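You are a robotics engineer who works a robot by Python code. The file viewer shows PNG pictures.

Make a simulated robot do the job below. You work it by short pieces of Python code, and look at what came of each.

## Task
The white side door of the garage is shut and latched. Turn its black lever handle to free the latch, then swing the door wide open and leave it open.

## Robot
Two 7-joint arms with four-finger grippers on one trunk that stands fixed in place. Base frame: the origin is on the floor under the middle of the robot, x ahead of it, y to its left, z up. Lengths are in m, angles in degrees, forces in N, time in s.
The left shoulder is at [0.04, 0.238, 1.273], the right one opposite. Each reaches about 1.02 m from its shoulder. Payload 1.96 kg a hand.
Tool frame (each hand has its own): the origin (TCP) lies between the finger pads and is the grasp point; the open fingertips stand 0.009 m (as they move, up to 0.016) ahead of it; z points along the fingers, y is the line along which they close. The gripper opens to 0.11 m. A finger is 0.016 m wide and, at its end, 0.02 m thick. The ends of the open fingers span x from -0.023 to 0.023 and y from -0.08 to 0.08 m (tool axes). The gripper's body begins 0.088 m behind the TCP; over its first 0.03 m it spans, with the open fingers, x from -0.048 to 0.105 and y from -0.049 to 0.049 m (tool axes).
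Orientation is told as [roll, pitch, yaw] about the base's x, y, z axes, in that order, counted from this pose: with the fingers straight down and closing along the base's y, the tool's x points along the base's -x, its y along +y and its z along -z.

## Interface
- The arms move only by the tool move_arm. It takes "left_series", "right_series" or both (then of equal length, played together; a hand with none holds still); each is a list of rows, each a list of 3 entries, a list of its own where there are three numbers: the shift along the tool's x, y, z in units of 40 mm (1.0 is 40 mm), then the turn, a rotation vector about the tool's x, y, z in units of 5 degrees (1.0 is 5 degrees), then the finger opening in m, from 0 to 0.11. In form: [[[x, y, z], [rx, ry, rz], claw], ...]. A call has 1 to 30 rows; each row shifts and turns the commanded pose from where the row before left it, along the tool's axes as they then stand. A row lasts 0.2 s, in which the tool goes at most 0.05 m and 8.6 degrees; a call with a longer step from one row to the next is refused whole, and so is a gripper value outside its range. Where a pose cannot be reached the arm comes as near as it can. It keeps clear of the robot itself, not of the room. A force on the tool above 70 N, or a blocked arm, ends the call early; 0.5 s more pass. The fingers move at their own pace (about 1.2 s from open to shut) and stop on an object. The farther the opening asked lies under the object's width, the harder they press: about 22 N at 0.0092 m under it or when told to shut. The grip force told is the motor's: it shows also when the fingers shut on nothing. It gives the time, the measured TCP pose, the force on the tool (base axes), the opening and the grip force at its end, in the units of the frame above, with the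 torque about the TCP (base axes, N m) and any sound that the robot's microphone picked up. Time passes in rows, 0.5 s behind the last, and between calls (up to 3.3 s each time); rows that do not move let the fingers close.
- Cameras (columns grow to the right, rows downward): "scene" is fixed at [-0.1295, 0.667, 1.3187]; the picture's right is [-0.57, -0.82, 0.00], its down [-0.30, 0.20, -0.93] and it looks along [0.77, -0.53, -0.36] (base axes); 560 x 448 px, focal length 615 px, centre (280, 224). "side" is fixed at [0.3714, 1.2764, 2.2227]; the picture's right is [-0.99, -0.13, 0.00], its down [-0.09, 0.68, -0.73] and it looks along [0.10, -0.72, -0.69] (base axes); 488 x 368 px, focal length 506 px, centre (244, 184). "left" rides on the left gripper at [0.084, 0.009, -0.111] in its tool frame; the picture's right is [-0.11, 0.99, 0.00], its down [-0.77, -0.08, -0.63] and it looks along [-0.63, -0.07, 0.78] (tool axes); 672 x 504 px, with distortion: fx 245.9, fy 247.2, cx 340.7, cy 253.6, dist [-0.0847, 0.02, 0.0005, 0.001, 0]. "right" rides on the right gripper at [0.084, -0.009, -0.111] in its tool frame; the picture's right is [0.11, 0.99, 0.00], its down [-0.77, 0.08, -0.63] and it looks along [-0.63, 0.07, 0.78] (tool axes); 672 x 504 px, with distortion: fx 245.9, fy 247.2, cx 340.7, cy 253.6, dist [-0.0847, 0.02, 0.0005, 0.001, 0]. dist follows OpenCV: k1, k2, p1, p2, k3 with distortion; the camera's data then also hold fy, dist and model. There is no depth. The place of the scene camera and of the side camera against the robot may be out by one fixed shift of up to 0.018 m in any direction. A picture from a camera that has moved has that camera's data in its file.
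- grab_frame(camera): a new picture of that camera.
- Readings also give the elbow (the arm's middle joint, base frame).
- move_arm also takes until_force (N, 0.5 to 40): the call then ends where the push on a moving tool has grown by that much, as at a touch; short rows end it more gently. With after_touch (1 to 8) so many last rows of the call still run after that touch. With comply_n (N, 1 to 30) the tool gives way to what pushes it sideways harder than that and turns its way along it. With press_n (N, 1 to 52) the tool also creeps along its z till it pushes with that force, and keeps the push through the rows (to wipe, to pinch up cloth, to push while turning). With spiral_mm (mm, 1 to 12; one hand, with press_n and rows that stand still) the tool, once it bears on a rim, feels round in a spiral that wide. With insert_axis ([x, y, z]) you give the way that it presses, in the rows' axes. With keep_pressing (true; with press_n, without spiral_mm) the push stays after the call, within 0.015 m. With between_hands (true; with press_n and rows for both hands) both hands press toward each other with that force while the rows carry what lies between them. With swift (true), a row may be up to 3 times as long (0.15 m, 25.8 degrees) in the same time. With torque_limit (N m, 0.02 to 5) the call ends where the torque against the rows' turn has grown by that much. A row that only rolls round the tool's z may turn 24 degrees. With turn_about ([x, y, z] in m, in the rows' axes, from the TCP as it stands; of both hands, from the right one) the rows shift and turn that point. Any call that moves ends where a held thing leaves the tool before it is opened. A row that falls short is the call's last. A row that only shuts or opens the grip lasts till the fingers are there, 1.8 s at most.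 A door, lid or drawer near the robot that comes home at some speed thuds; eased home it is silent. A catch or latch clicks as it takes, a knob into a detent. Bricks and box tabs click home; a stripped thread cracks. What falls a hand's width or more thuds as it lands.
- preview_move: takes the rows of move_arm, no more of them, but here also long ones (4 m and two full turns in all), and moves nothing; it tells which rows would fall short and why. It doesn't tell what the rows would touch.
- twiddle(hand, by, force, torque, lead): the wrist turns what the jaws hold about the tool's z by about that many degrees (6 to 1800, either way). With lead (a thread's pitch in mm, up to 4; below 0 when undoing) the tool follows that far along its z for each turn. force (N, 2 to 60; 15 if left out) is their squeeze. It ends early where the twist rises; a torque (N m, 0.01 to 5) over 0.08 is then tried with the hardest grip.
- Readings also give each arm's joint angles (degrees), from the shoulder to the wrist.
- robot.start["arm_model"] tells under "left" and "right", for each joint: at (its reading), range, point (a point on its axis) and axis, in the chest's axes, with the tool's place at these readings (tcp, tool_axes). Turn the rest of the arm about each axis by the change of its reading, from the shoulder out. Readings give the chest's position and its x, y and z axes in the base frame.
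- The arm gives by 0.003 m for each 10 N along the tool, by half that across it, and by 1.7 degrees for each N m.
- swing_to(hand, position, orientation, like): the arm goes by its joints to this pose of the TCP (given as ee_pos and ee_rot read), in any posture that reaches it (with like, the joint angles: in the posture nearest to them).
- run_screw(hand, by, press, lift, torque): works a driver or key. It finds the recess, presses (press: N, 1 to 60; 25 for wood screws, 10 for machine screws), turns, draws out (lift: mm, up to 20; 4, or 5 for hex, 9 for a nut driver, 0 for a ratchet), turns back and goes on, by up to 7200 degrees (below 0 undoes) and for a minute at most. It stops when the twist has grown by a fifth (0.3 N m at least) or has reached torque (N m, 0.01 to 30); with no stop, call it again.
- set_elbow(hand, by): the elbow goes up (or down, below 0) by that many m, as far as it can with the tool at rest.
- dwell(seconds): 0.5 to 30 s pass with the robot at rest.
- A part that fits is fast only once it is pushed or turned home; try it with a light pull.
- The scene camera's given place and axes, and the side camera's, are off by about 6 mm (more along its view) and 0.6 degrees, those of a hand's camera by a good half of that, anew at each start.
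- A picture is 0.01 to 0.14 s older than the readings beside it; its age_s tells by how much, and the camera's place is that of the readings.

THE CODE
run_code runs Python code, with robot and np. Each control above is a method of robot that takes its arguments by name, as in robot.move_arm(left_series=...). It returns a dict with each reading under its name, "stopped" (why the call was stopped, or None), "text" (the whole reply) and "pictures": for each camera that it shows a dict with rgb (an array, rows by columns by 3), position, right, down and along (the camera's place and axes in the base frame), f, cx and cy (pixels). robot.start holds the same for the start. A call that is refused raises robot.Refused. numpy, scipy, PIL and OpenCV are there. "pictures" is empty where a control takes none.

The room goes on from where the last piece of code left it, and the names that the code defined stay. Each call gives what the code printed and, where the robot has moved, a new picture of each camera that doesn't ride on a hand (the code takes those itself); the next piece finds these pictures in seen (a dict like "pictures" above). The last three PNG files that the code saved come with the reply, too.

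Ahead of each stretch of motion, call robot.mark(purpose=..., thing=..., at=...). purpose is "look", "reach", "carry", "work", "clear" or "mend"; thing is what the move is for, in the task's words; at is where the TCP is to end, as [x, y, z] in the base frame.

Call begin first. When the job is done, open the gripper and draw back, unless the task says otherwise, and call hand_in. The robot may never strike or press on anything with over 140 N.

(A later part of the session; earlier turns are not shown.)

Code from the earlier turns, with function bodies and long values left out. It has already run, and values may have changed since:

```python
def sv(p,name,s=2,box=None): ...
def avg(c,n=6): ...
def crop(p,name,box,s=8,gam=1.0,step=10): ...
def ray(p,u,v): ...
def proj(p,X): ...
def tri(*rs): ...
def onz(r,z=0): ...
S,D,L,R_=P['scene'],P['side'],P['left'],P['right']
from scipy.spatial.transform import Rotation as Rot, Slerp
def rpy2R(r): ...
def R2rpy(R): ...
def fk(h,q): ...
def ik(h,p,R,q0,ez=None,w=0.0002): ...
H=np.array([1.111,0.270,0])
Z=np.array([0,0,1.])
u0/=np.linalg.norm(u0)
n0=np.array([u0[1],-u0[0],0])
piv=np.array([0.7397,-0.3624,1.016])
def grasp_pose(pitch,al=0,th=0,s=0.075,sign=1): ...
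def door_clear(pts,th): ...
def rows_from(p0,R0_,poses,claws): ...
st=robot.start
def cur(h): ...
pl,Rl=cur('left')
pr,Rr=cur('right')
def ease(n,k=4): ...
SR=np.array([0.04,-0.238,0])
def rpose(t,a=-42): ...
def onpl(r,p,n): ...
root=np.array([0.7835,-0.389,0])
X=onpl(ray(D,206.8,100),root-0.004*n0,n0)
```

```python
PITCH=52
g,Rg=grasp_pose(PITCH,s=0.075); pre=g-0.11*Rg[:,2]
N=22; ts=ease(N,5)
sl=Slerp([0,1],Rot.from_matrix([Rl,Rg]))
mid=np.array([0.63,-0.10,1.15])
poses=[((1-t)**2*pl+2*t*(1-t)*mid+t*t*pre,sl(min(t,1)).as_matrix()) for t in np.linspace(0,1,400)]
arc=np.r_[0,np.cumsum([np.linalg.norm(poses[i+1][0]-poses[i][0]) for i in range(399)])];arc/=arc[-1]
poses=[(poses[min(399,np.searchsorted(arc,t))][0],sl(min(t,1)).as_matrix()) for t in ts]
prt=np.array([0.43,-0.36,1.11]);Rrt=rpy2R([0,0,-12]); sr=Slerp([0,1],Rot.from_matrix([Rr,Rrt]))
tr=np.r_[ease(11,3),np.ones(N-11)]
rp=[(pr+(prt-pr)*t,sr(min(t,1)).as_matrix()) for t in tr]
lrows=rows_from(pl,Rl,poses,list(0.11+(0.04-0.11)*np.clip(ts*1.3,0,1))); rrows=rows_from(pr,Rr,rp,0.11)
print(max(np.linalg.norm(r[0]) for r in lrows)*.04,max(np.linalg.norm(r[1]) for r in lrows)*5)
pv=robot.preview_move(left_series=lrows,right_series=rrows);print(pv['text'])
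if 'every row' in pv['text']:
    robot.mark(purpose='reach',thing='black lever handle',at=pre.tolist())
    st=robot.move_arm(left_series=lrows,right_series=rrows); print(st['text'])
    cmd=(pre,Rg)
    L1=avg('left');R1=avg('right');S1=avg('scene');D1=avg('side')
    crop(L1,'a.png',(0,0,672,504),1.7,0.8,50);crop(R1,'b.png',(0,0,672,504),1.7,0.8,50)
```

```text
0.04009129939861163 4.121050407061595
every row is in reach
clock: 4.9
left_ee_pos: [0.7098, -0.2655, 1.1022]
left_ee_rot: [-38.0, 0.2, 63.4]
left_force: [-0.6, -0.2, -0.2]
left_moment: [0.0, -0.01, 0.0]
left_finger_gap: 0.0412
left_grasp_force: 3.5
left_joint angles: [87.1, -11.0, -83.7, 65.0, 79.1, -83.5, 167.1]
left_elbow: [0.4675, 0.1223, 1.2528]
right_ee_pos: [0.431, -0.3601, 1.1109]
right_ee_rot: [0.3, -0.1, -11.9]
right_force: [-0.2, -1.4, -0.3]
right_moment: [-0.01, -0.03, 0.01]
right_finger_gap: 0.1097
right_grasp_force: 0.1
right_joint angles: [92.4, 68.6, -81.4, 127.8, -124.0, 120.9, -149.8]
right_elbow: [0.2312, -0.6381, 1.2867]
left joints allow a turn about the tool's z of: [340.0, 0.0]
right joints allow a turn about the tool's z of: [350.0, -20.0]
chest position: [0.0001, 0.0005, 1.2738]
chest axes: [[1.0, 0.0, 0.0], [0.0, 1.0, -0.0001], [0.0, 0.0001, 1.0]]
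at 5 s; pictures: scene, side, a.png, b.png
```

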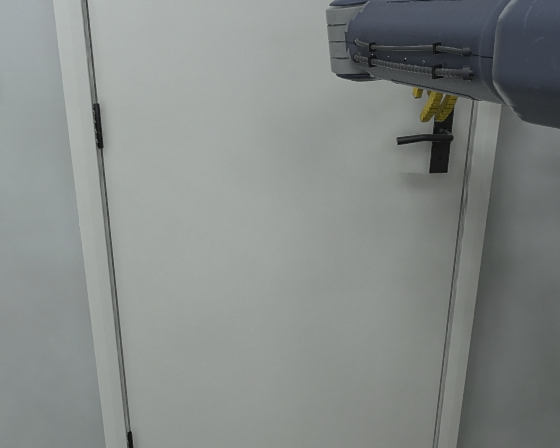

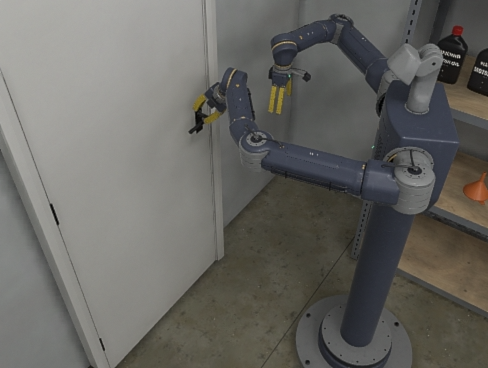

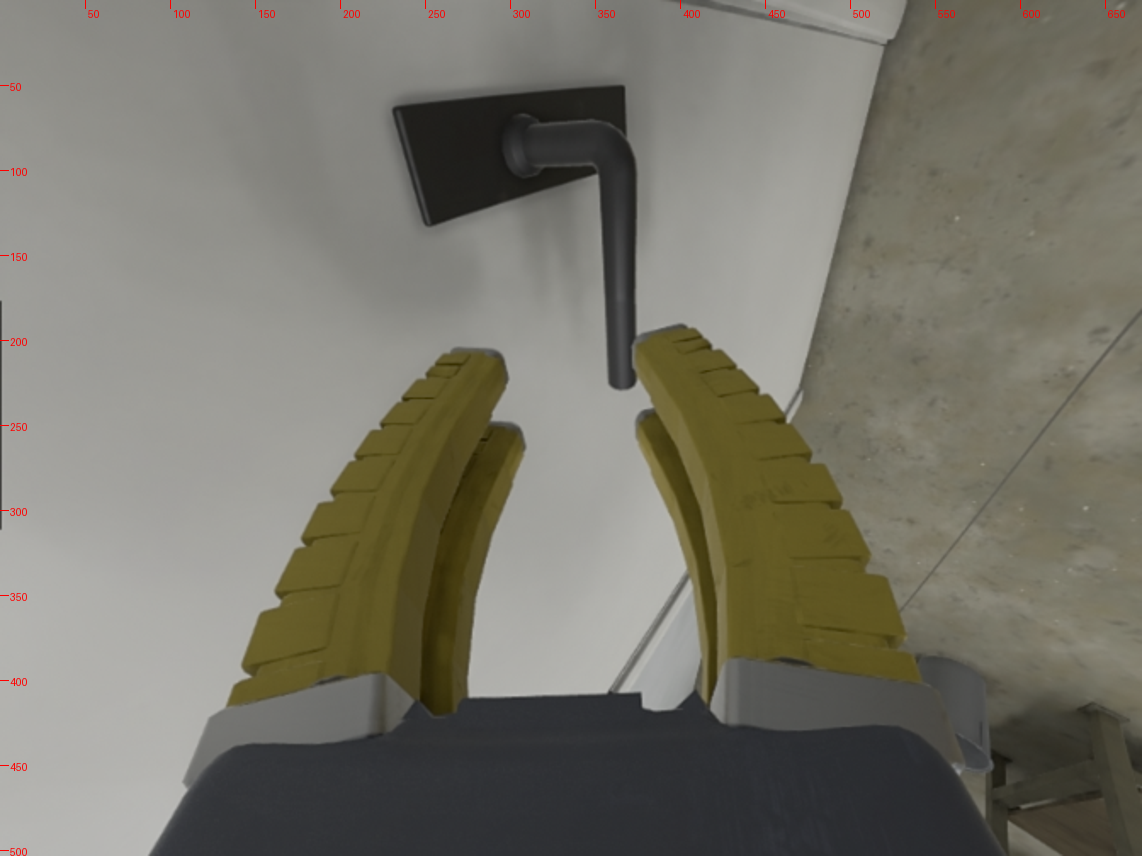

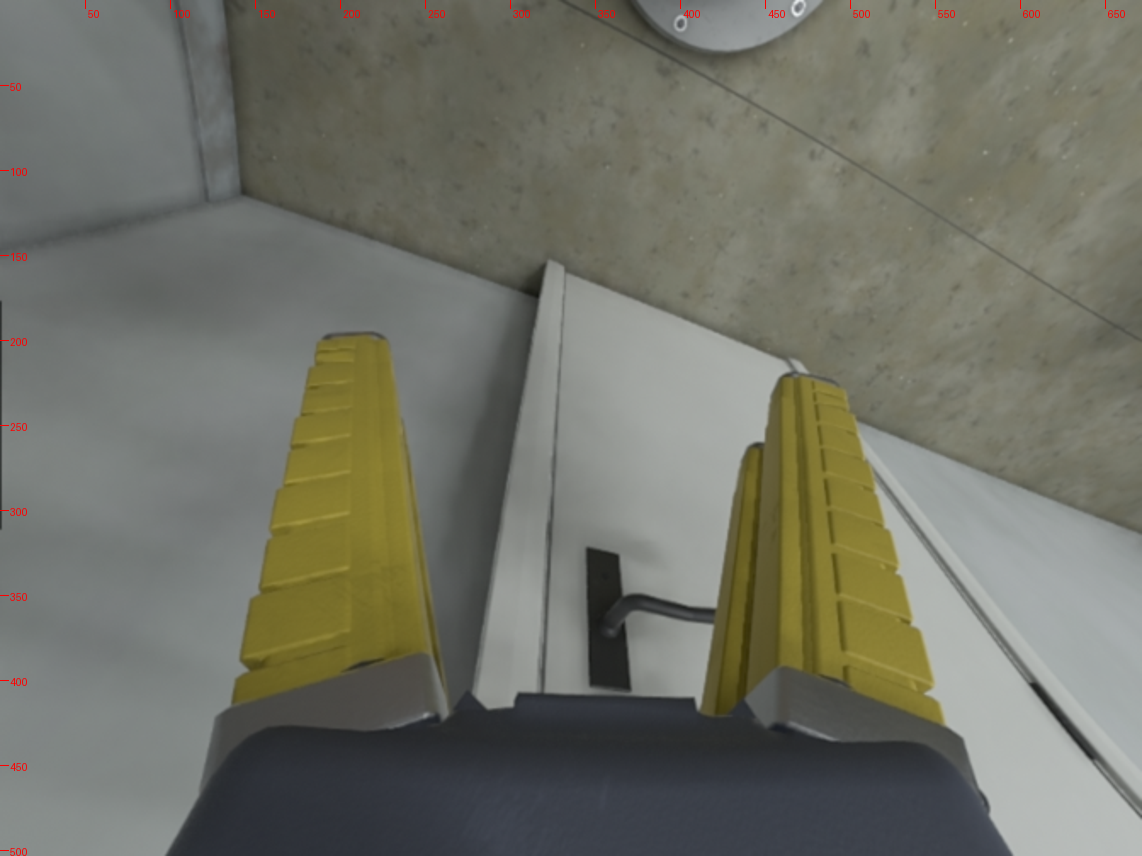

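```python
crop(L1,'a.png',(220,35,400,240),5,0.6,10);crop(R1,'b.png',(310,310,430,415),9,0.6,10);crop(S1,'c.png',(385,80,505,190),8,0.7)
```

```text
at 5 s; pictures: a.png, b.png, c.png
```

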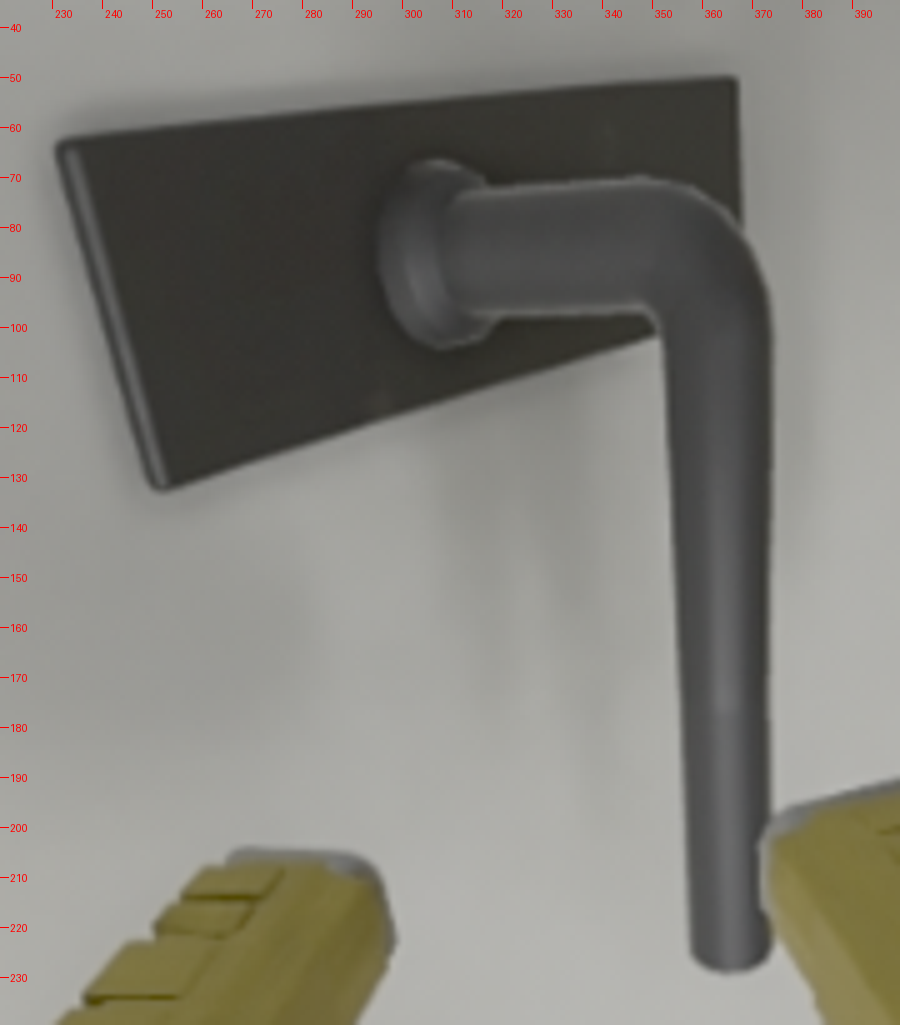

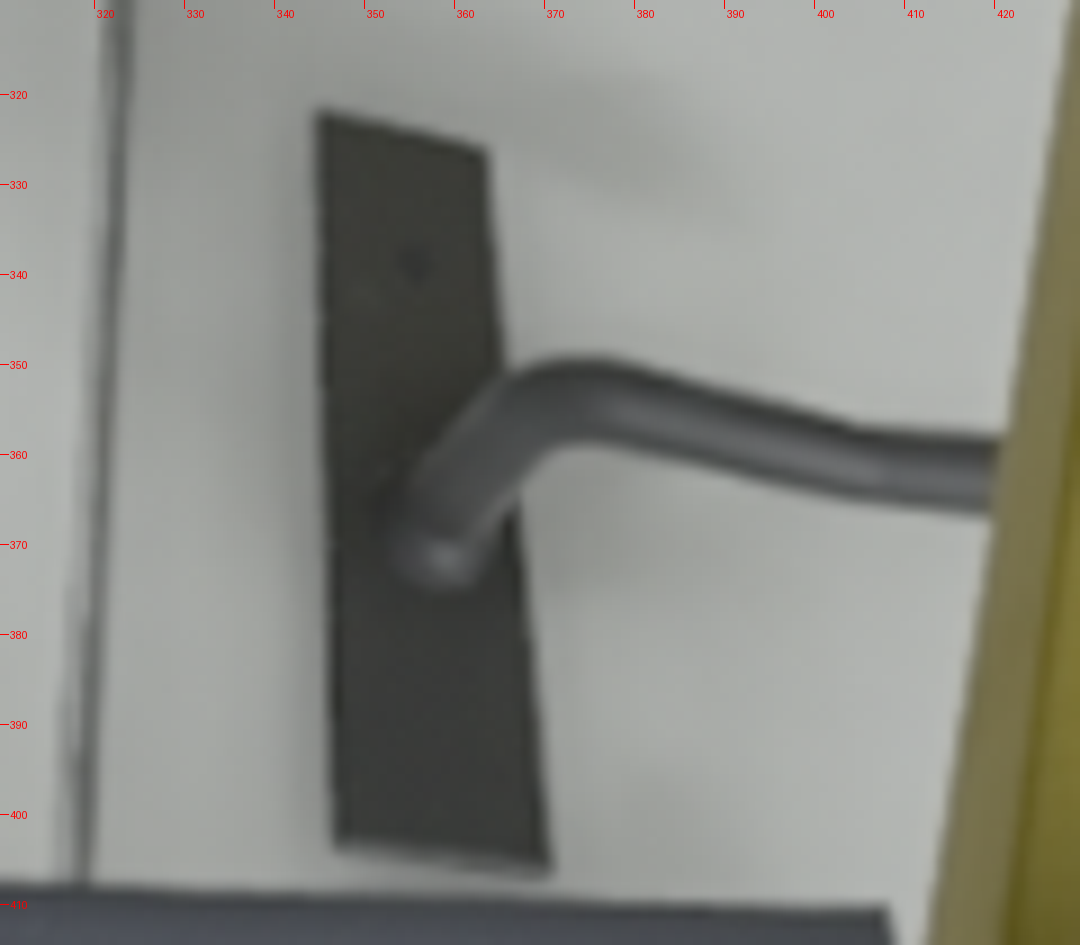

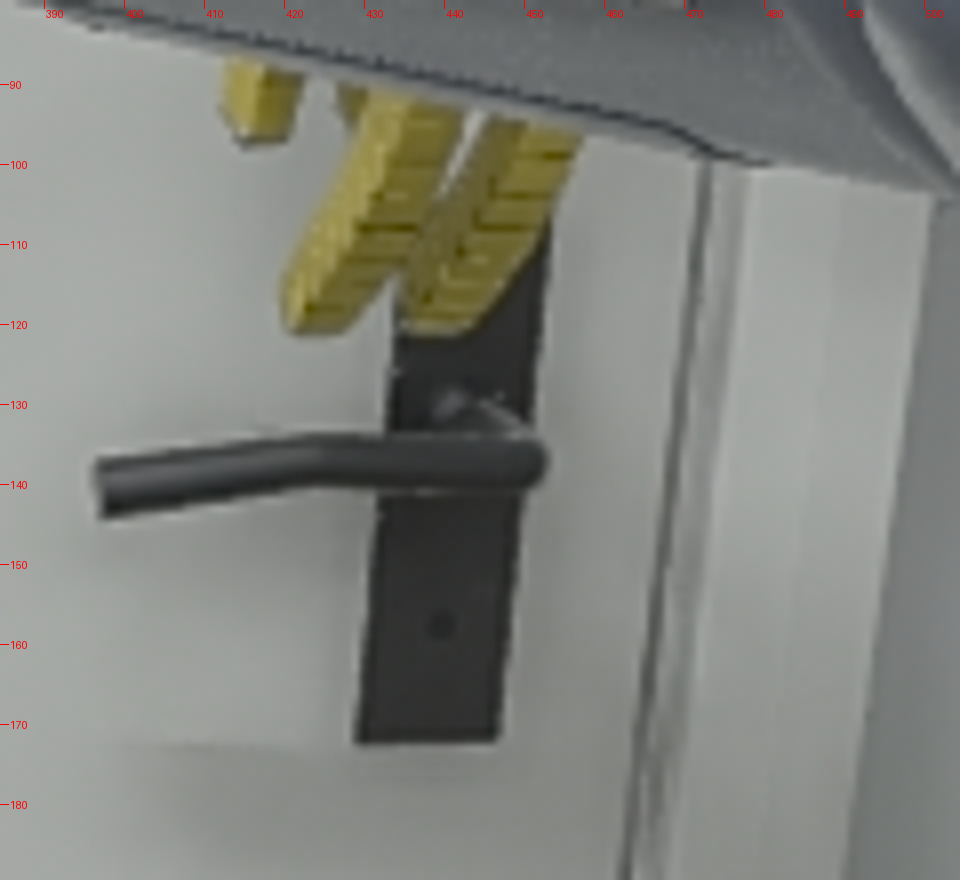

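```python
def dc(X): d=X-piv; return np.array([-d@u0,d@n0,d[2]])
obs={'pl bot latch':[(L1,367,49.7),(R1,344.3,321.4),(S,446.7,172),(D,202.4,128.3)],
'pl top latch':[(L1,233.5,62.3),(R1,346.5,403.8),(D,200.3,98.3)],
'pl top hinge':[(L1,253,132.8),(R1,371,406.5),(D,193.7,103)],
'root':[(L1,307,85.3),(R1,357.8,370.3),(S,441,131.5),(D,197.8,112.5)],
'bend':[(L1,364.3,176),(R1,406,361),(S,424,137),(D,198.5,124.8)],
'corner':[(L1,358,87),(R1,371,354.3),(S,448.5,137.3),(D,206.5,117.7)],
}
for k,o in obs.items():
    X,e=tri(*[ray(*a) for a in o[:2]]);Y,e2=tri(*[ray(*a) for a in o])
    print(k,X,dc(X),e,'| all',dc(Y),e2)
X,e=tri(ray(L1,365.7,223),ray(S,396.5,140.5),ray(D,189.3,132.3));print('tip',X,dc(X),e)
for a in [(L1,363,105),(L1,364,140),(L1,364.3,176),(L1,365.7,223)]:
    for zz in (0.10,0.11,0.12):
        X=onpl(ray(*a),pre+zz*Rg[:,2],Rg[:,2]); print(Rg.T@(X-pre),dc(X),end=' | ')
    print()
print('hinge',tri(ray(R1,606.5,402),ray(L,294.8,385),ray(S,100.5,147.5),ray(D,57.5,224.3)),tri(ray(R1,606.5,402),ray(L,294.8,385)))
for p,a,b in [(R1,(333,160.5),(458,209.5)),(R_,(267,148),(386,232.5)),(L,(167,122),(320,187)),(L1,(521,27),(473,220))]:
    A=onz(ray(p,*a),0.01);B=onz(ray(p,*b),0.01);print(A,B,np.degrees(np.arctan2(*(B-A)[[1,0]])))
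```

```text
pl bot latch [ 0.7446 -0.3852  0.9391] [-0.0182 -0.0146 -0.0769] [0.0003, 0.0003] | all [-0.0153 -0.0302 -0.0857] [0.0091, 0.0033, 0.006, 0.0123]
pl top latch [ 0.7414 -0.3835  1.0866] [-0.0181 -0.0109  0.0706] [0.0011, 0.0011] | all [-0.0133 -0.0379  0.0604] [0.0089, 0.0052, 0.0064]
pl top hinge [ 0.7577 -0.3479  1.087 ] [ 0.0211 -0.0097  0.071 ] [0.0007, 0.0007] | all [ 0.0302 -0.0384  0.0605] [0.0079, 0.0045, 0.007]
root [ 0.7441 -0.3641  1.0358] [ 0.0004 -0.0047  0.0198] [0.0009, 0.0009] | all [ 0.0068 -0.031   0.0069] [0.0111, 0.0045, 0.006, 0.0117]
bend [ 0.7339 -0.2869  1.0309] [0.0651 0.0388 0.0149] [0.0003, 0.0003] | all [0.0708 0.0253 0.0095] [0.0079, 0.0039, 0.0096, 0.0137]
corner [ 0.7099 -0.3421  1.0284] [0.0049 0.0357 0.0124] [0.0002, 0.0002] | all [0.0102 0.0181 0.0041] [0.0105, 0.004, 0.0071, 0.0135]
tip [ 0.7797 -0.2452  1.0177] [0.1228 0.0163 0.0017] [0.0099, 0.0062, 0.0109]
[0.0564 0.0245 0.1   ] [ 0.0186  0.0255 -0.0072] | [0.0551 0.0252 0.11  ] [ 0.0199  0.0198 -0.0155] | [0.0538 0.0258 0.12  ] [ 0.0212  0.0142 -0.0238] | 
[0.0307 0.0239 0.1   ] [ 0.0443  0.025  -0.0069] | [0.0281 0.0246 0.11  ] [ 0.0469  0.0194 -0.0151] | [0.0256 0.0252 0.12  ] [ 0.0494  0.0137 -0.0234] | 
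[0.0001 0.0227 0.1   ] [ 0.0749  0.024  -0.0061] | [-0.0039  0.0233  0.11  ] [ 0.0789  0.0183 -0.0143] | [-0.0079  0.0238  0.12  ] [ 0.0829  0.0126 -0.0226] | 
[-0.0488  0.0218  0.1   ] [ 0.1238  0.0233 -0.0056] | [-0.0551  0.0223  0.11  ] [ 0.1301  0.0176 -0.0138] | [-0.0614  0.0229  0.12  ] [ 0.1364  0.0119 -0.022 ] | 
hinge (array([1.1026, 0.2732, 1.0089]), [0.0072, 0.0088, 0.0038, 0.0091]) (array([1.0873, 0.2705, 1.0096]), [0.002, 0.002])
[ 0.744  -0.4269  0.01  ] [1.083  0.2436 0.01  ] 63.18159345001853
[ 0.7399 -0.4234  0.01  ] [1.104  0.2808 0.01  ] 62.663850247827625
[ 0.7319 -0.4337  0.01  ] [1.0838 0.2604 0.01  ] 63.11693545091741
[ 0.733  -0.4264  0.01  ] [1.0637 0.2271 0.01  ] 63.15662426749053
at 5 s; pictures: none, as the robot has not moved
```

```python
for sx in (-1,1):
    for sy in (-1,1):
        X=pre+Rg@np.array([0.015*sx,0.029*sy,0.010]); print(sx,sy,proj(S1,X),proj(L1,X))
a_=np.radians(63.1); u0=-np.array([np.cos(a_),np.sin(a_),0]); n0=np.array([u0[1],-u0[0],0])
bend=np.array([0.7339,-0.2869,1.0309])
piv=bend+0.064*u0; piv[2]=1.031
H=np.array([1.085,0.270,0])
g,Rg2=grasp_pose(PITCH,s=0.078)
p2=g-0.035*Rg2[:,2]
print(Rg.T@(p2-pre))
def lin(a,b,n,k=2):
    s=Slerp([0,1],Rot.from_matrix([a[1],b[1]])); return [(a[0]+(b[0]-a[0])*t,s(min(1,t)).as_matrix()) for t in ease(n,k)]
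robot.mark(purpose='reach',thing='black lever handle',at=g.tolist())
st=robot.move_arm(left_series=rows_from(*cmd,lin(cmd,(p2,Rg2),4),0.04)); print(st['text']); cmd=(p2,Rg2)
L2=avg('left');R2=avg('right');S2=avg('scene')
crop(L2,'a.png',(130,0,470,300),3.5,0.6,10);crop(R2,'b.png',(310,310,430,415),9,0.6,10);crop(S2,'c.png',(385,80,505,190),8,0.7)
```

```text
-1 -1 [416.1138  97.6317] [296.0297 259.2884]
-1 1 [422.6657 119.7589] [386.0217 252.0219]
1 -1 [430.3962  97.2876] [284.8296 219.3596]
1 1 [437.274  119.3355] [386.4976 209.9544]
[-0.0042  0.0212  0.0394]
clock: 6.2
left_ee_pos: [0.7181, -0.2648, 1.0585]
left_ee_rot: [-38.1, -0.2, 62.9]
left_force: [0.0, 0.6, 0.3]
left_moment: [0.0, 0.03, -0.02]
left_finger_gap: 0.0412
left_grasp_force: 3.5
left_joint angles: [83.4, -11.4, -84.9, 62.8, 74.8, -79.7, 164.5]
left_elbow: [0.4664, 0.1192, 1.2265]
right_ee_pos: [0.431, -0.3601, 1.1109]
right_ee_rot: [0.3, -0.1, -11.9]
right_force: [0.2, 0.6, 0.0]
right_moment: [-0.02, 0.02, 0.01]
right_finger_gap: 0.1097
right_grasp_force: 0.2
right_joint angles: [92.4, 68.6, -81.4, 127.8, -124.0, 120.9, -149.8]
right_elbow: [0.2312, -0.6381, 1.2867]
left joints allow a turn about the tool's z of: [340.0, -10.0]
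chest position: [0.0001, 0.0004, 1.2738]
chest axes: [[1.0, 0.0, 0.0], [0.0, 1.0, 0.0], [0.0, 0.0, 1.0]]
at 6 s; pictures: scene, side, a.png, b.png, c.png
```

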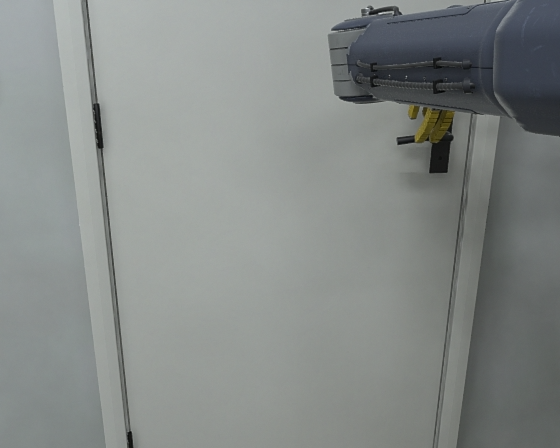

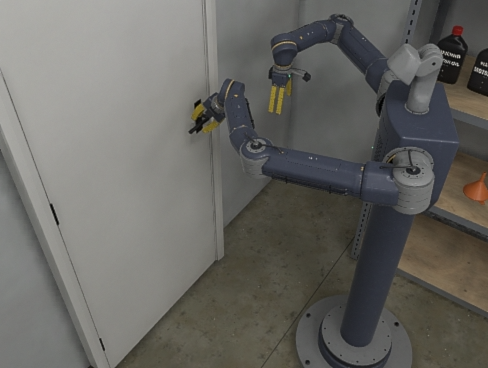

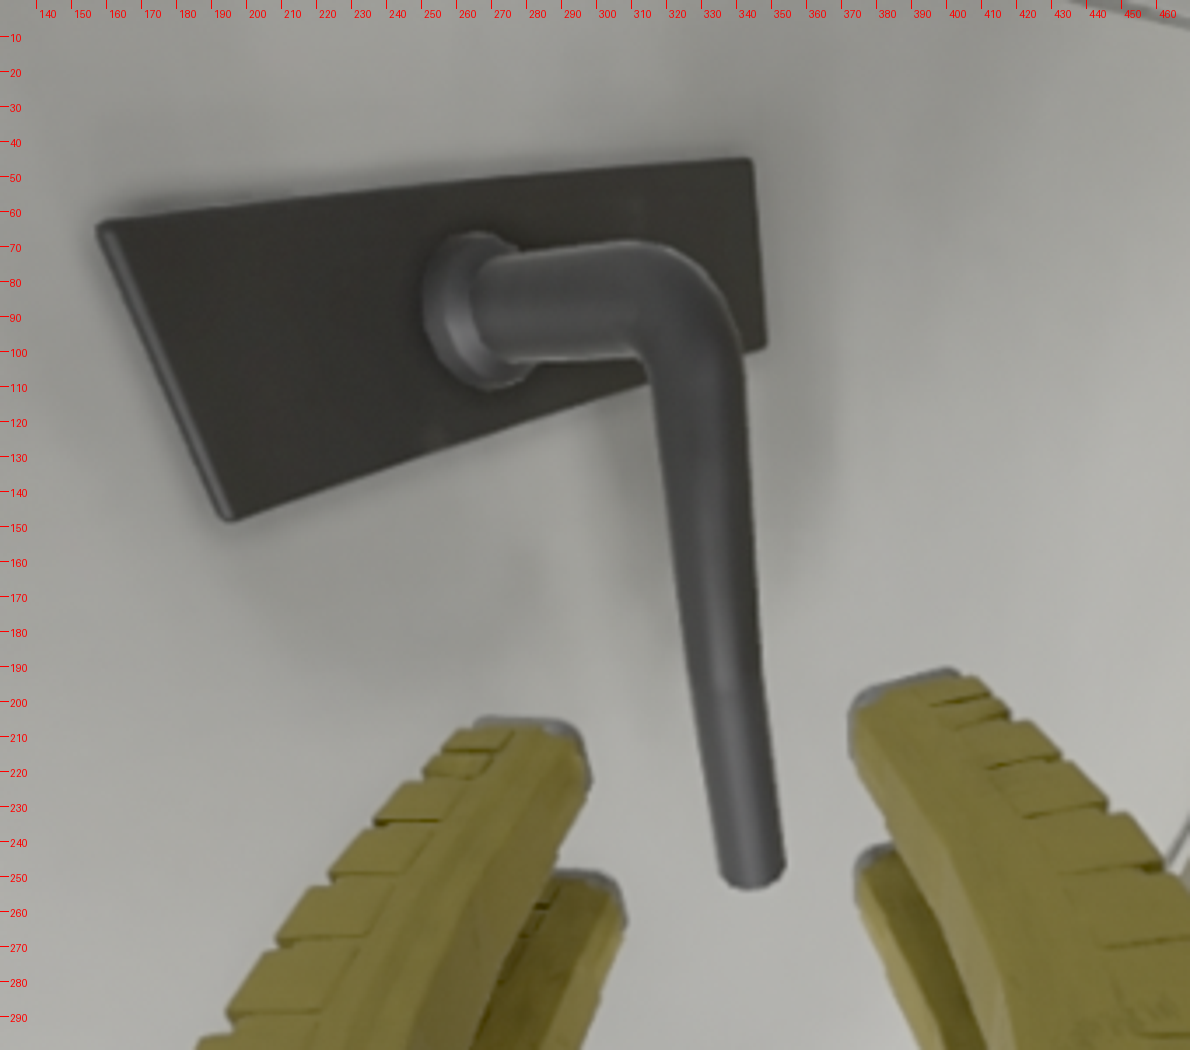

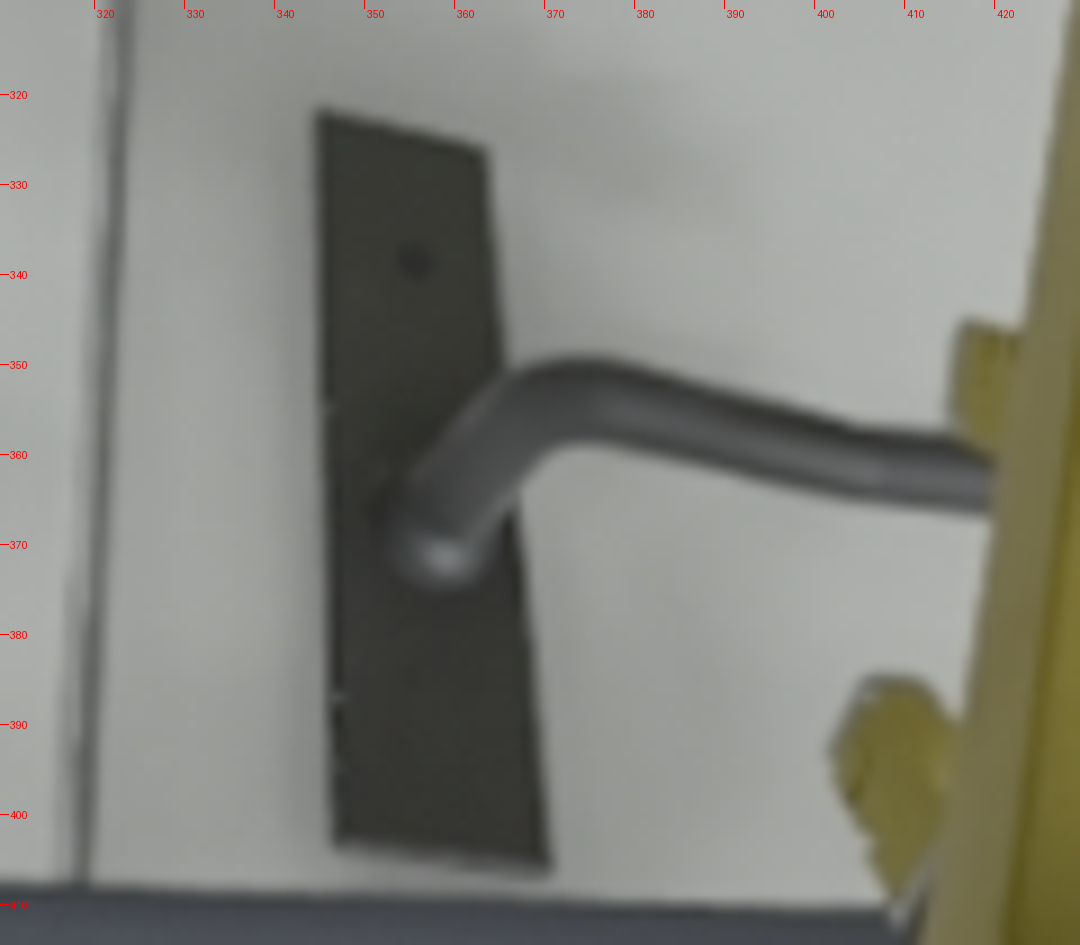

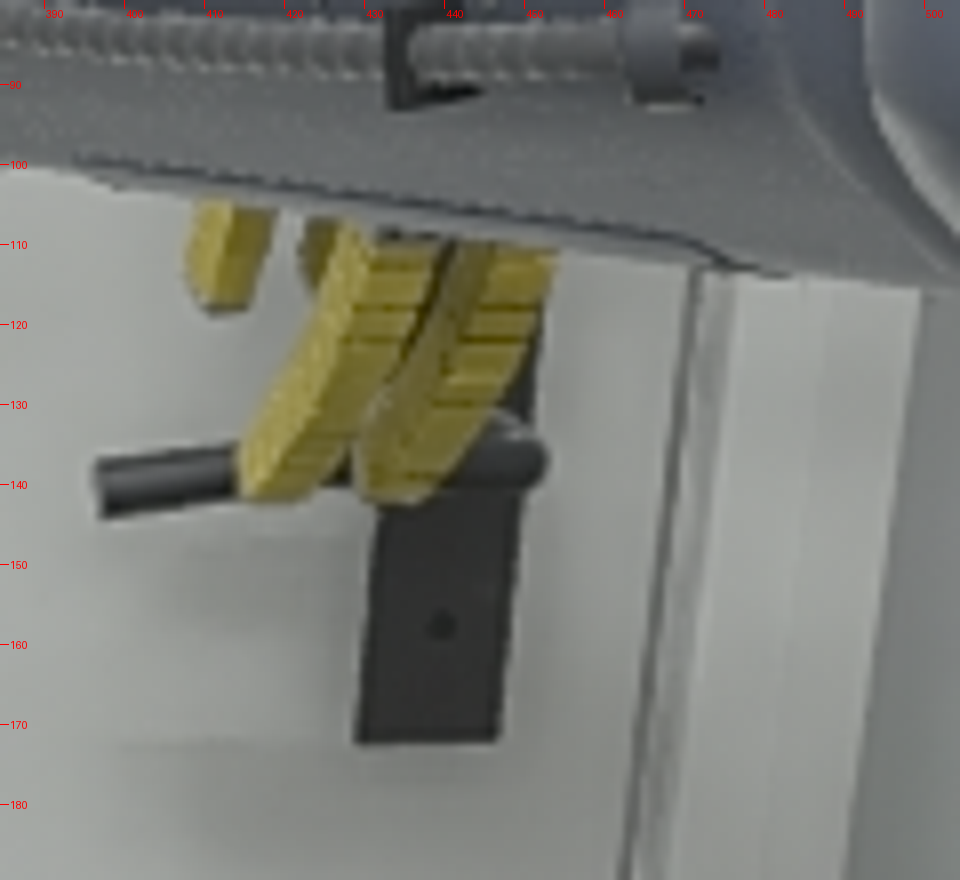

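```python
obs={'pl bot latch':[(L1,367,49.7),(L2,344.3,44.5),(R1,344.3,321.4),(S,446.7,172)],
'pl top latch':[(L1,233.5,62.3),(L2,160,62.5),(R1,346.5,403.8)],
'pl top hinge':[(L1,253,132.8),(L2,196,148.7),(R1,371,406.5)],
'root':[(L1,307,85.3),(L2,267,88.3),(R1,357.8,370.3),(S,441,131.5)],
'bend':[(L1,364.3,176),(L2,339,197),(R1,406,361),(S,424,137)],
'tip':[(L1,365.7,223),(L2,344.5,246.5),(S,396.5,140.5)],
}
for k,o in obs.items():
    X,e=tri(*[ray(*a) for a in o[:2]]);Y,e2=tri(*[ray(*a) for a in o])
    print(k,dc(X),Rg2.T@(X-p2),e,'| all',dc(Y),Rg2.T@(Y-p2),e2)
for sx in (1,):
    for sy in (-1,1):
        X=p2+Rg2@np.array([0.015*sx,0.029*sy,0.010]); print(sx,sy,proj(R2,X),proj(S2,X))
print('hinge',tri(ray(R1,606.5,402),ray(L,294.8,385),ray(S,100.5,147.5)))
print('H in door axes',dc(H))
```

```text
pl bot latch [-0.0187 -0.0608 -0.1026] [0.0967 0.0152 0.1533] [0.0002, 0.0002] | all [-0.0177 -0.0562 -0.0944] [0.0957 0.0139 0.144 ] [0.0012, 0.0013, 0.001, 0.002]
pl top latch [-0.0185 -0.0573  0.0501] [ 0.0965 -0.076   0.0308] [0.0001, 0.0001] | all [-0.0182 -0.0521  0.0539] [ 0.0962 -0.0742  0.0246] [0.0004, 0.0017, 0.0021]
pl top hinge [ 0.0225 -0.0554  0.0512] [ 0.0555 -0.0752  0.0287] [0.0003, 0.0003] | all [ 0.0215 -0.051   0.0542] [ 0.0565 -0.0736  0.0237] [0.0003, 0.0013, 0.0015]
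root [ 0.0017 -0.0576 -0.0097] [ 0.0763 -0.0394  0.0781] [0.0003, 0.0003] | all [ 0.0034 -0.0534 -0.0028] [ 0.0746 -0.0404  0.0701] [0.0031, 0.0034, 0.0032, 0.0042]
bend [ 0.0667 -0.002  -0.004 ] [0.0113 0.0009 0.0394] [0.0013, 0.0013] | all [ 0.0648  0.0003 -0.0002] [0.0132 0.0004 0.035 ] [0.0011, 0.0017, 0.0005, 0.0009]
tip [ 0.1131 -0.0054 -0.0074] [-0.0351  0.0003  0.0442] [0.0005, 0.0005] | all [ 0.118  -0.0096 -0.0105] [-0.04   -0.0011  0.0492] [0.0023, 0.0014, 0.0036]
1 -1 [407.4644 386.7363] [425.3596 118.3562]
1 1 [418.7012 350.3255] [431.8134 140.5184]
hinge (array([1.0898, 0.2723, 1.0109]), [0.0004, 0.0046, 0.0047])
H in door axes [ 0.7195 -0.0611 -1.031 ]
at 6 s; pictures: none, as the robot has not moved
```

```python
G=p2+Rg2@np.array([0,0.0003,0.039])
piv[2]=1.030
rows=rows_from(*cmd,lin(cmd,(G,Rg2),4),0.04)+[[[0,0,0],[0,0,0],0.0]]
robot.mark(purpose='reach',thing='black lever handle',at=G.tolist())
st=robot.move_arm(left_series=rows); cmd=(G,Rg2)
def rep():
    print('\n'.join(l for l in st['text'].split('\n') if not l.startswith(('right','chest'))))
    print('stopped',st['stopped'])
rep()
L3=avg('left',3);R3=avg('right',3);S3=avg('scene',3)
crop(L3,'a.png',(100,0,520,400),2.5,0.6,20);crop(R3,'b.png',(310,290,430,415),7,0.6,10);crop(S3,'c.png',(385,80,505,190),8,0.7)
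```

```text
clock: 8.3
left_ee_pos: [0.7395, -0.2754, 1.0272]
left_ee_rot: [-38.0, -0.2, 63.0]
left_force: [0.2, 1.4, 1.6]
left_moment: [0.0, -0.01, -0.01]
left_finger_gap: 0.0136
left_grasp_force: 22.4
left_joint angles: [80.8, -14.8, -84.9, 53.4, 72.2, -74.1, 157.7]
left_elbow: [0.4546, 0.091, 1.2091]
left joints allow a turn about the tool's z of: [330.0, -20.0]
stopped None
at 8 s; pictures: scene, side, a.png, b.png, c.png
```

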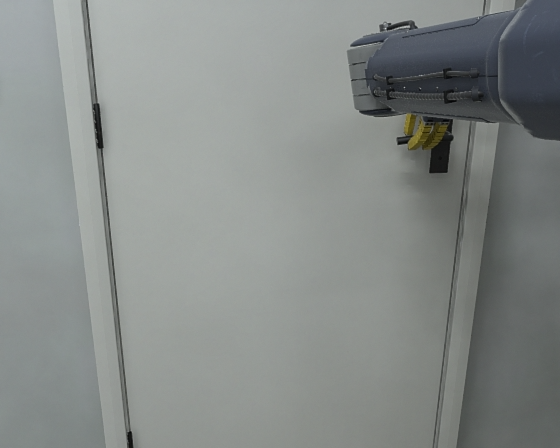

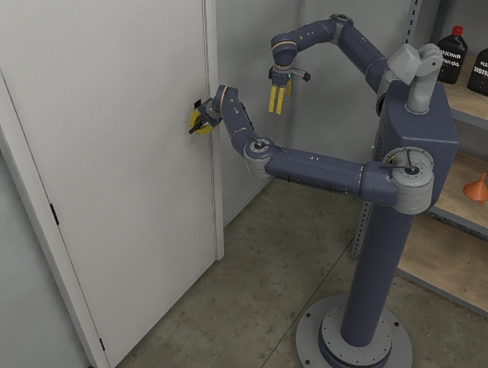

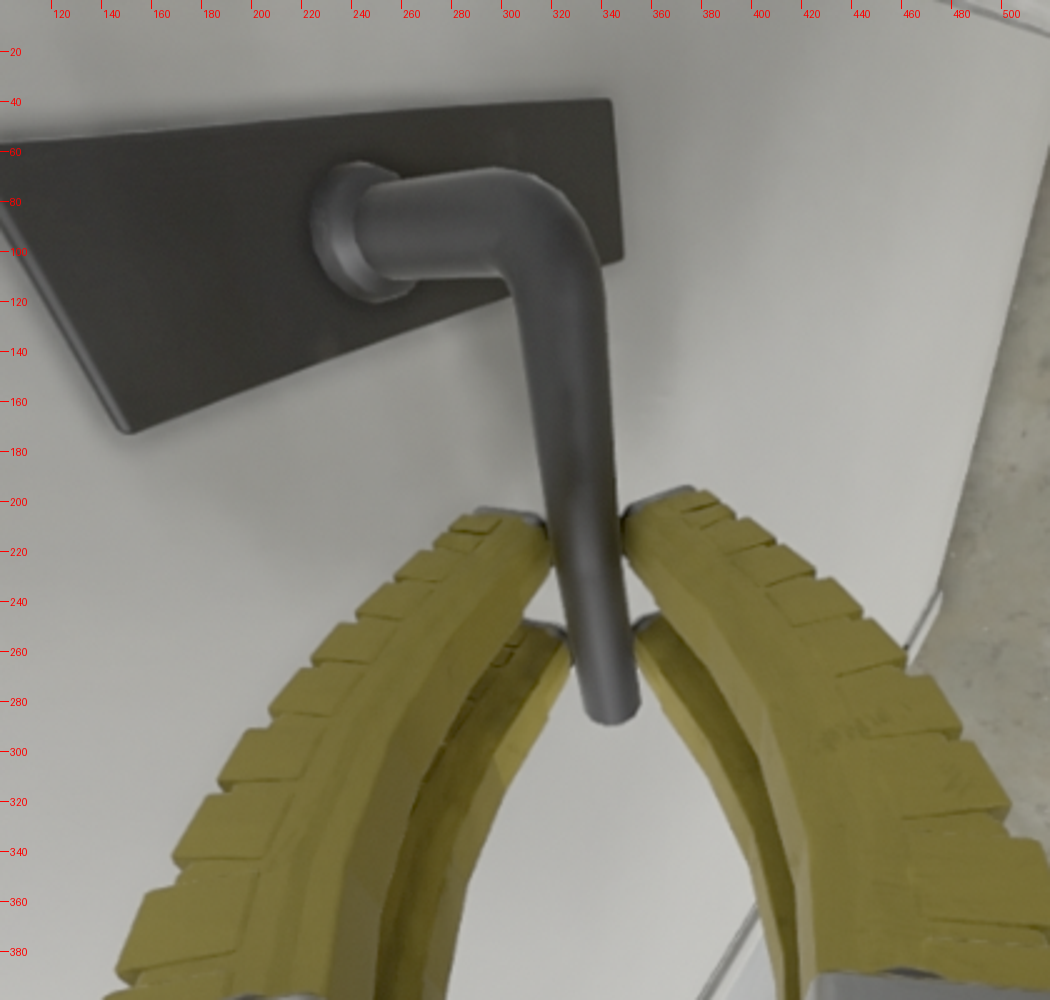

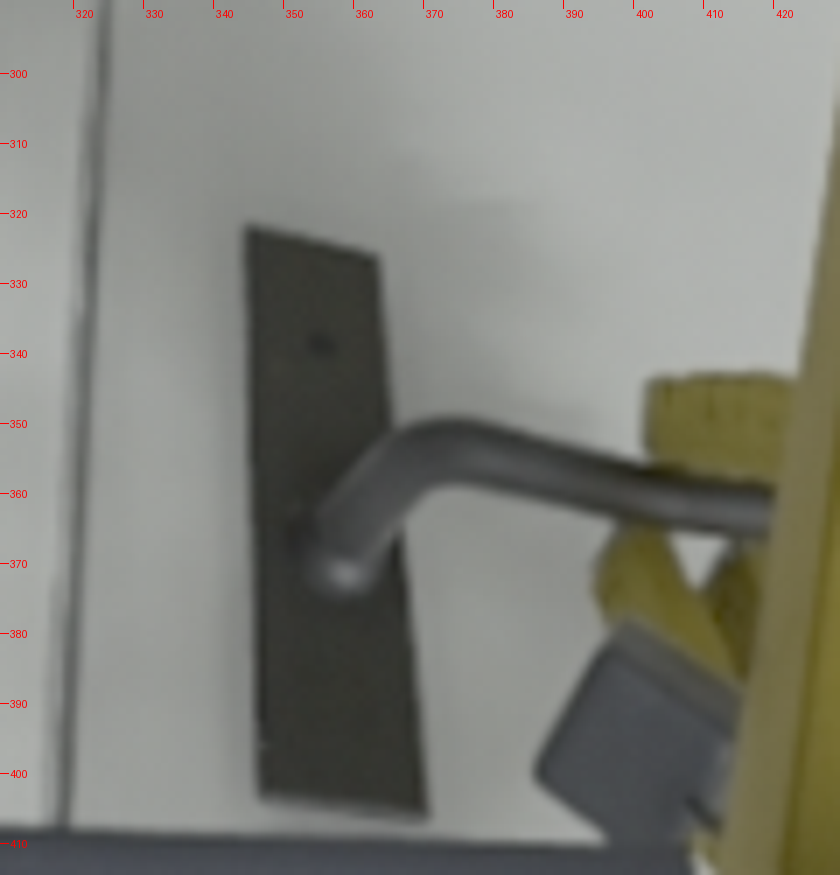

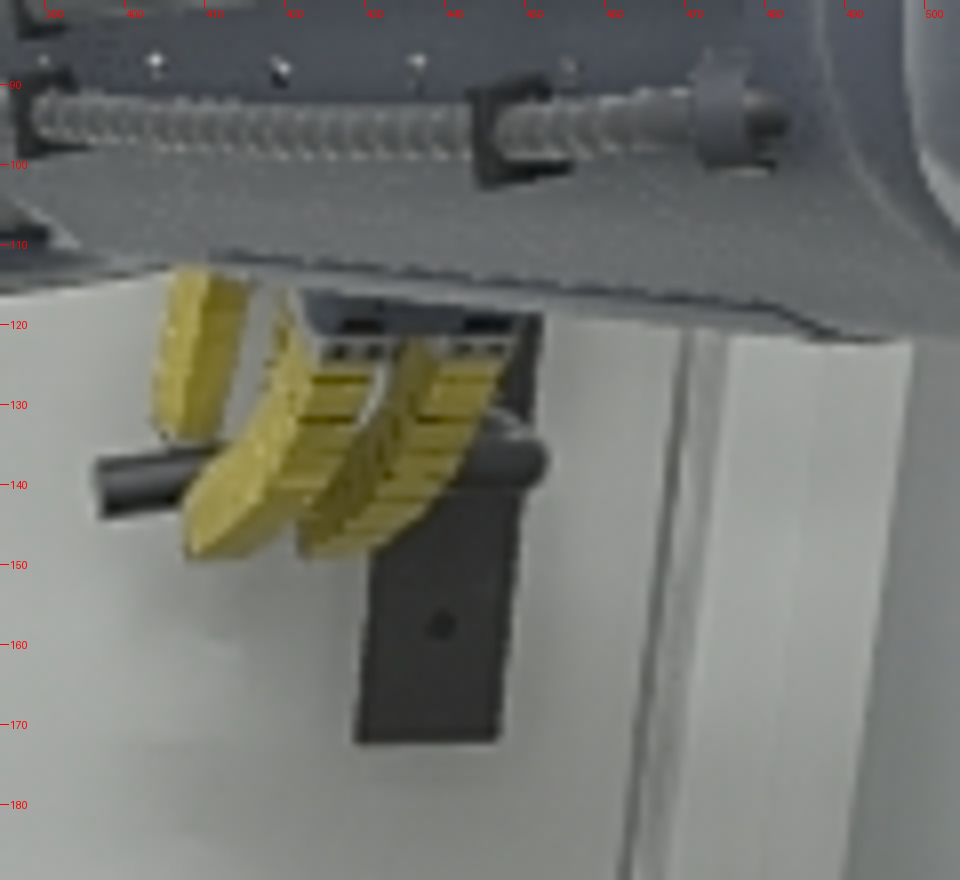

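```python
H=np.array([1.087,0.273,0])
def hp(al,th):
    Ra=Rot.from_rotvec(n0*np.radians(al)).as_matrix()
    g=piv+Ra@(G-piv);R=Ra@Rg2
    Rt=Rot.from_rotvec(-Z*np.radians(th)).as_matrix()
    return H+Rt@(g-H),Rt@R
def tq():
    F=np.array(st['left_force']);M=np.array(st['left_moment']);p=np.array(st['left_ee_pos']);R=rpy2R(st['left_ee_rot'])
    print('F tool',R.T@F,'M tool',R.T@M,'spindle torque',(M+np.cross(p-piv,F))@n0,'hinge torque',(M+np.cross(p-H,F))[2],'err',R.T@(p-cmd[0]),np.degrees(Rot.from_matrix(cmd[1].T@R).as_rotvec()))
poses=[hp(28*t,0) for t in ease(8,2)]
robot.mark(purpose='work',thing='black lever handle',at=hp(40,0)[0].tolist())
st=robot.move_arm(left_series=rows_from(*cmd,poses,0.0),until_force=28); cmd=poses[-1]; rep(); tq()
def look():
    global L3,R3,S3
    L3=avg('left',3);R3=avg('right',3);S3=avg('scene',3)
    crop(L3,'a.png',(100,0,520,400),2,0.6,20);crop(R3,'b.png',(290,270,430,415),5,0.6,10);crop(S3,'c.png',(385,100,505,210),6,0.7)
look()
```

```text
clock: 10.5
left_ee_pos: [0.7371, -0.2792, 0.9907]
left_ee_rot: [-38.4, 27.5, 63.1]
left_force: [3.8, 8.1, 0.7]
left_moment: [0.05, 0.01, 0.09]
left_finger_gap: 0.0144
left_grasp_force: 22.6
left_joint angles: [72.1, -8.3, -76.3, 55.1, 77.4, -54.7, 149.2]
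left_elbow: [0.4551, 0.1426, 1.1467]
left joints allow a turn about the tool's z of: [320.0, -20.0]
stopped None
F tool [-7.6091 -2.7344 -3.8941] M tool [ 0.0136 -0.09   -0.0491] spindle torque -0.4421382789084228 hinge torque -0.64583 err [-0.0043  0.0013 -0.003 ] [ 0.4    -0.3929  0.3092]
at 10 s; pictures: scene, side, a.png, b.png, c.png
```

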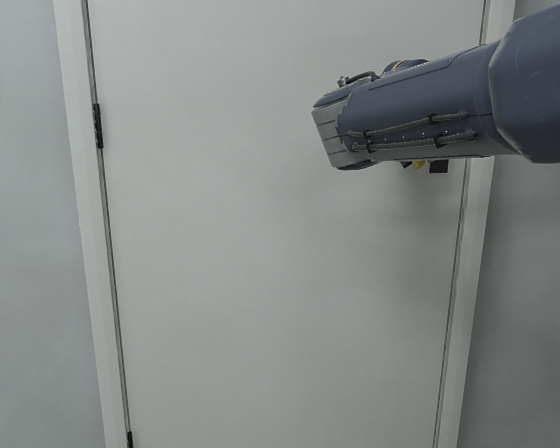

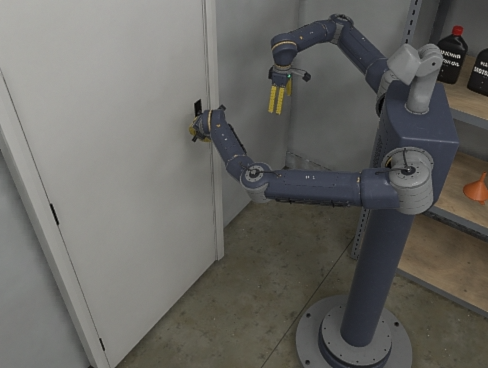

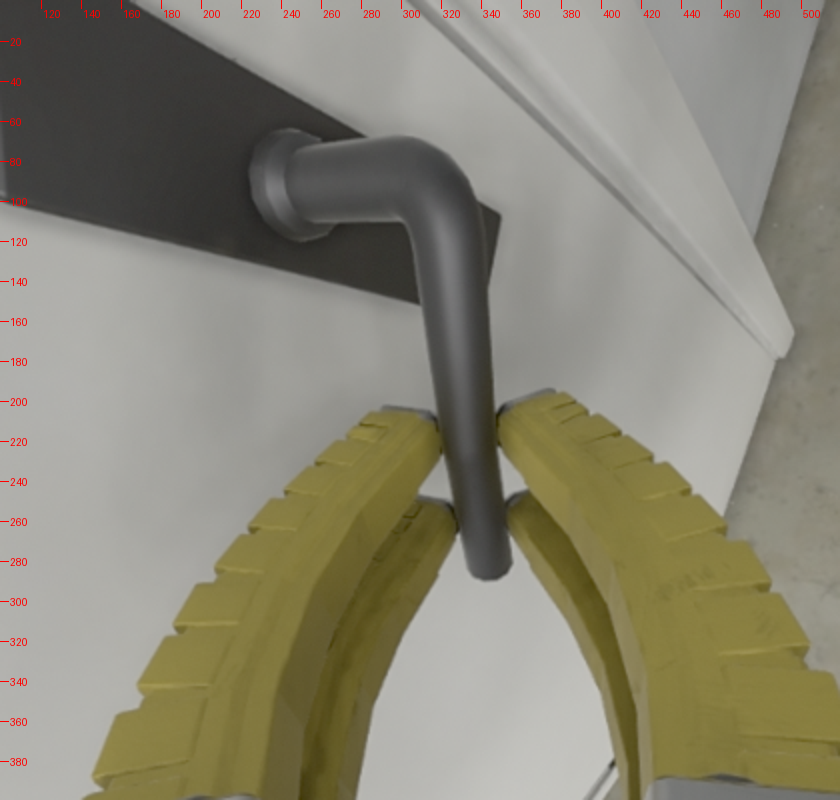

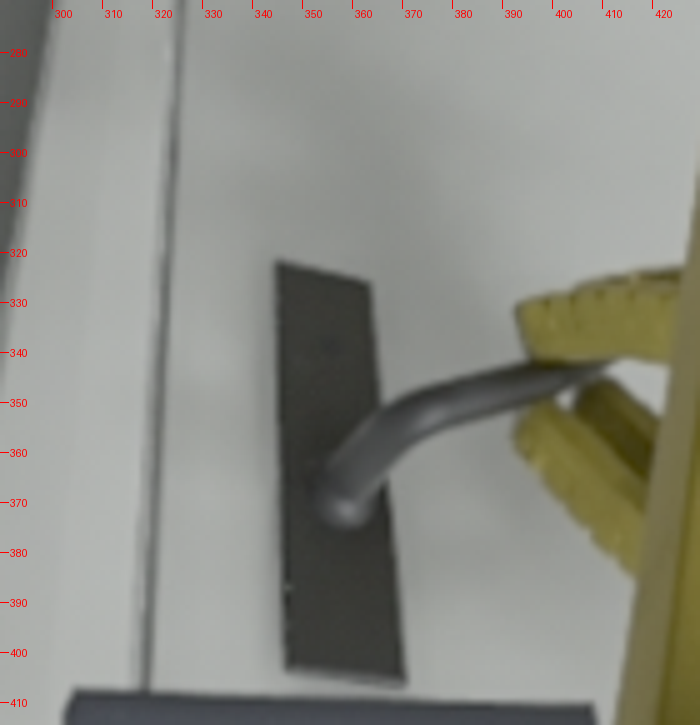

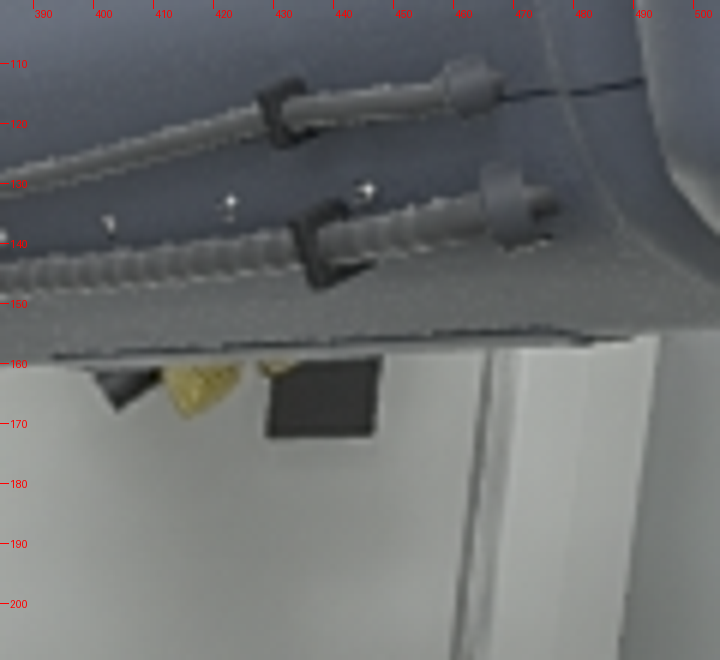

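```python
piv[2]=1.0205
als=np.arange(30,52.1,2)
poses=[hp(a,0) for a in als]
st=robot.move_arm(left_series=rows_from(*cmd,poses,0.0),until_force=9); rep()
def al_now(th=0):
    Rt=Rot.from_rotvec(-Z*np.radians(th)).as_matrix()
    return np.degrees(Rot.from_matrix(Rt.T@rpy2R(st['left_ee_rot'])@Rg2.T).as_rotvec()@n0)
al=al_now();print(al); cmd=hp(al,0) if st['stopped'] else poses[-1]; tq(); look()
```

```text
clock: 12.8
left_ee_pos: [0.7364, -0.2868, 0.9778]
left_ee_rot: [-39.0, 41.5, 62.1]
left_force: [-1.4, 3.0, 2.3]
left_moment: [0.11, -0.16, -0.04]
left_finger_gap: 0.0148
left_grasp_force: 22.2
left_joint angles: [66.6, -7.4, -69.8, 52.8, 85.2, -46.9, 138.0]
left_elbow: [0.4422, 0.1506, 1.1095]
left joints allow a turn about the tool's z of: [310.0, -30.0]
stopped in row 9 (left hand): the force on the tool changed by as much as was asked; the commanded pose now lies on the row's line, as far along as the tool got
stopped stopped in row 9 (left hand): the force on the tool changed by as much as was asked; the commanded pose now lies on the row's line, as far along as the tool got
41.5058123081541
F tool [ 0.029   0.136  -4.0287] M tool [ 0.0408 -0.0774  0.1779] spindle torque -0.40768661137658024 hinge torque -1.8755199999999999 err [ 0.0009 -0.0025 -0.0032] [0.3373 0.4617 0.5897]
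at 13 s; pictures: scene, side, a.png, b.png, c.png
```

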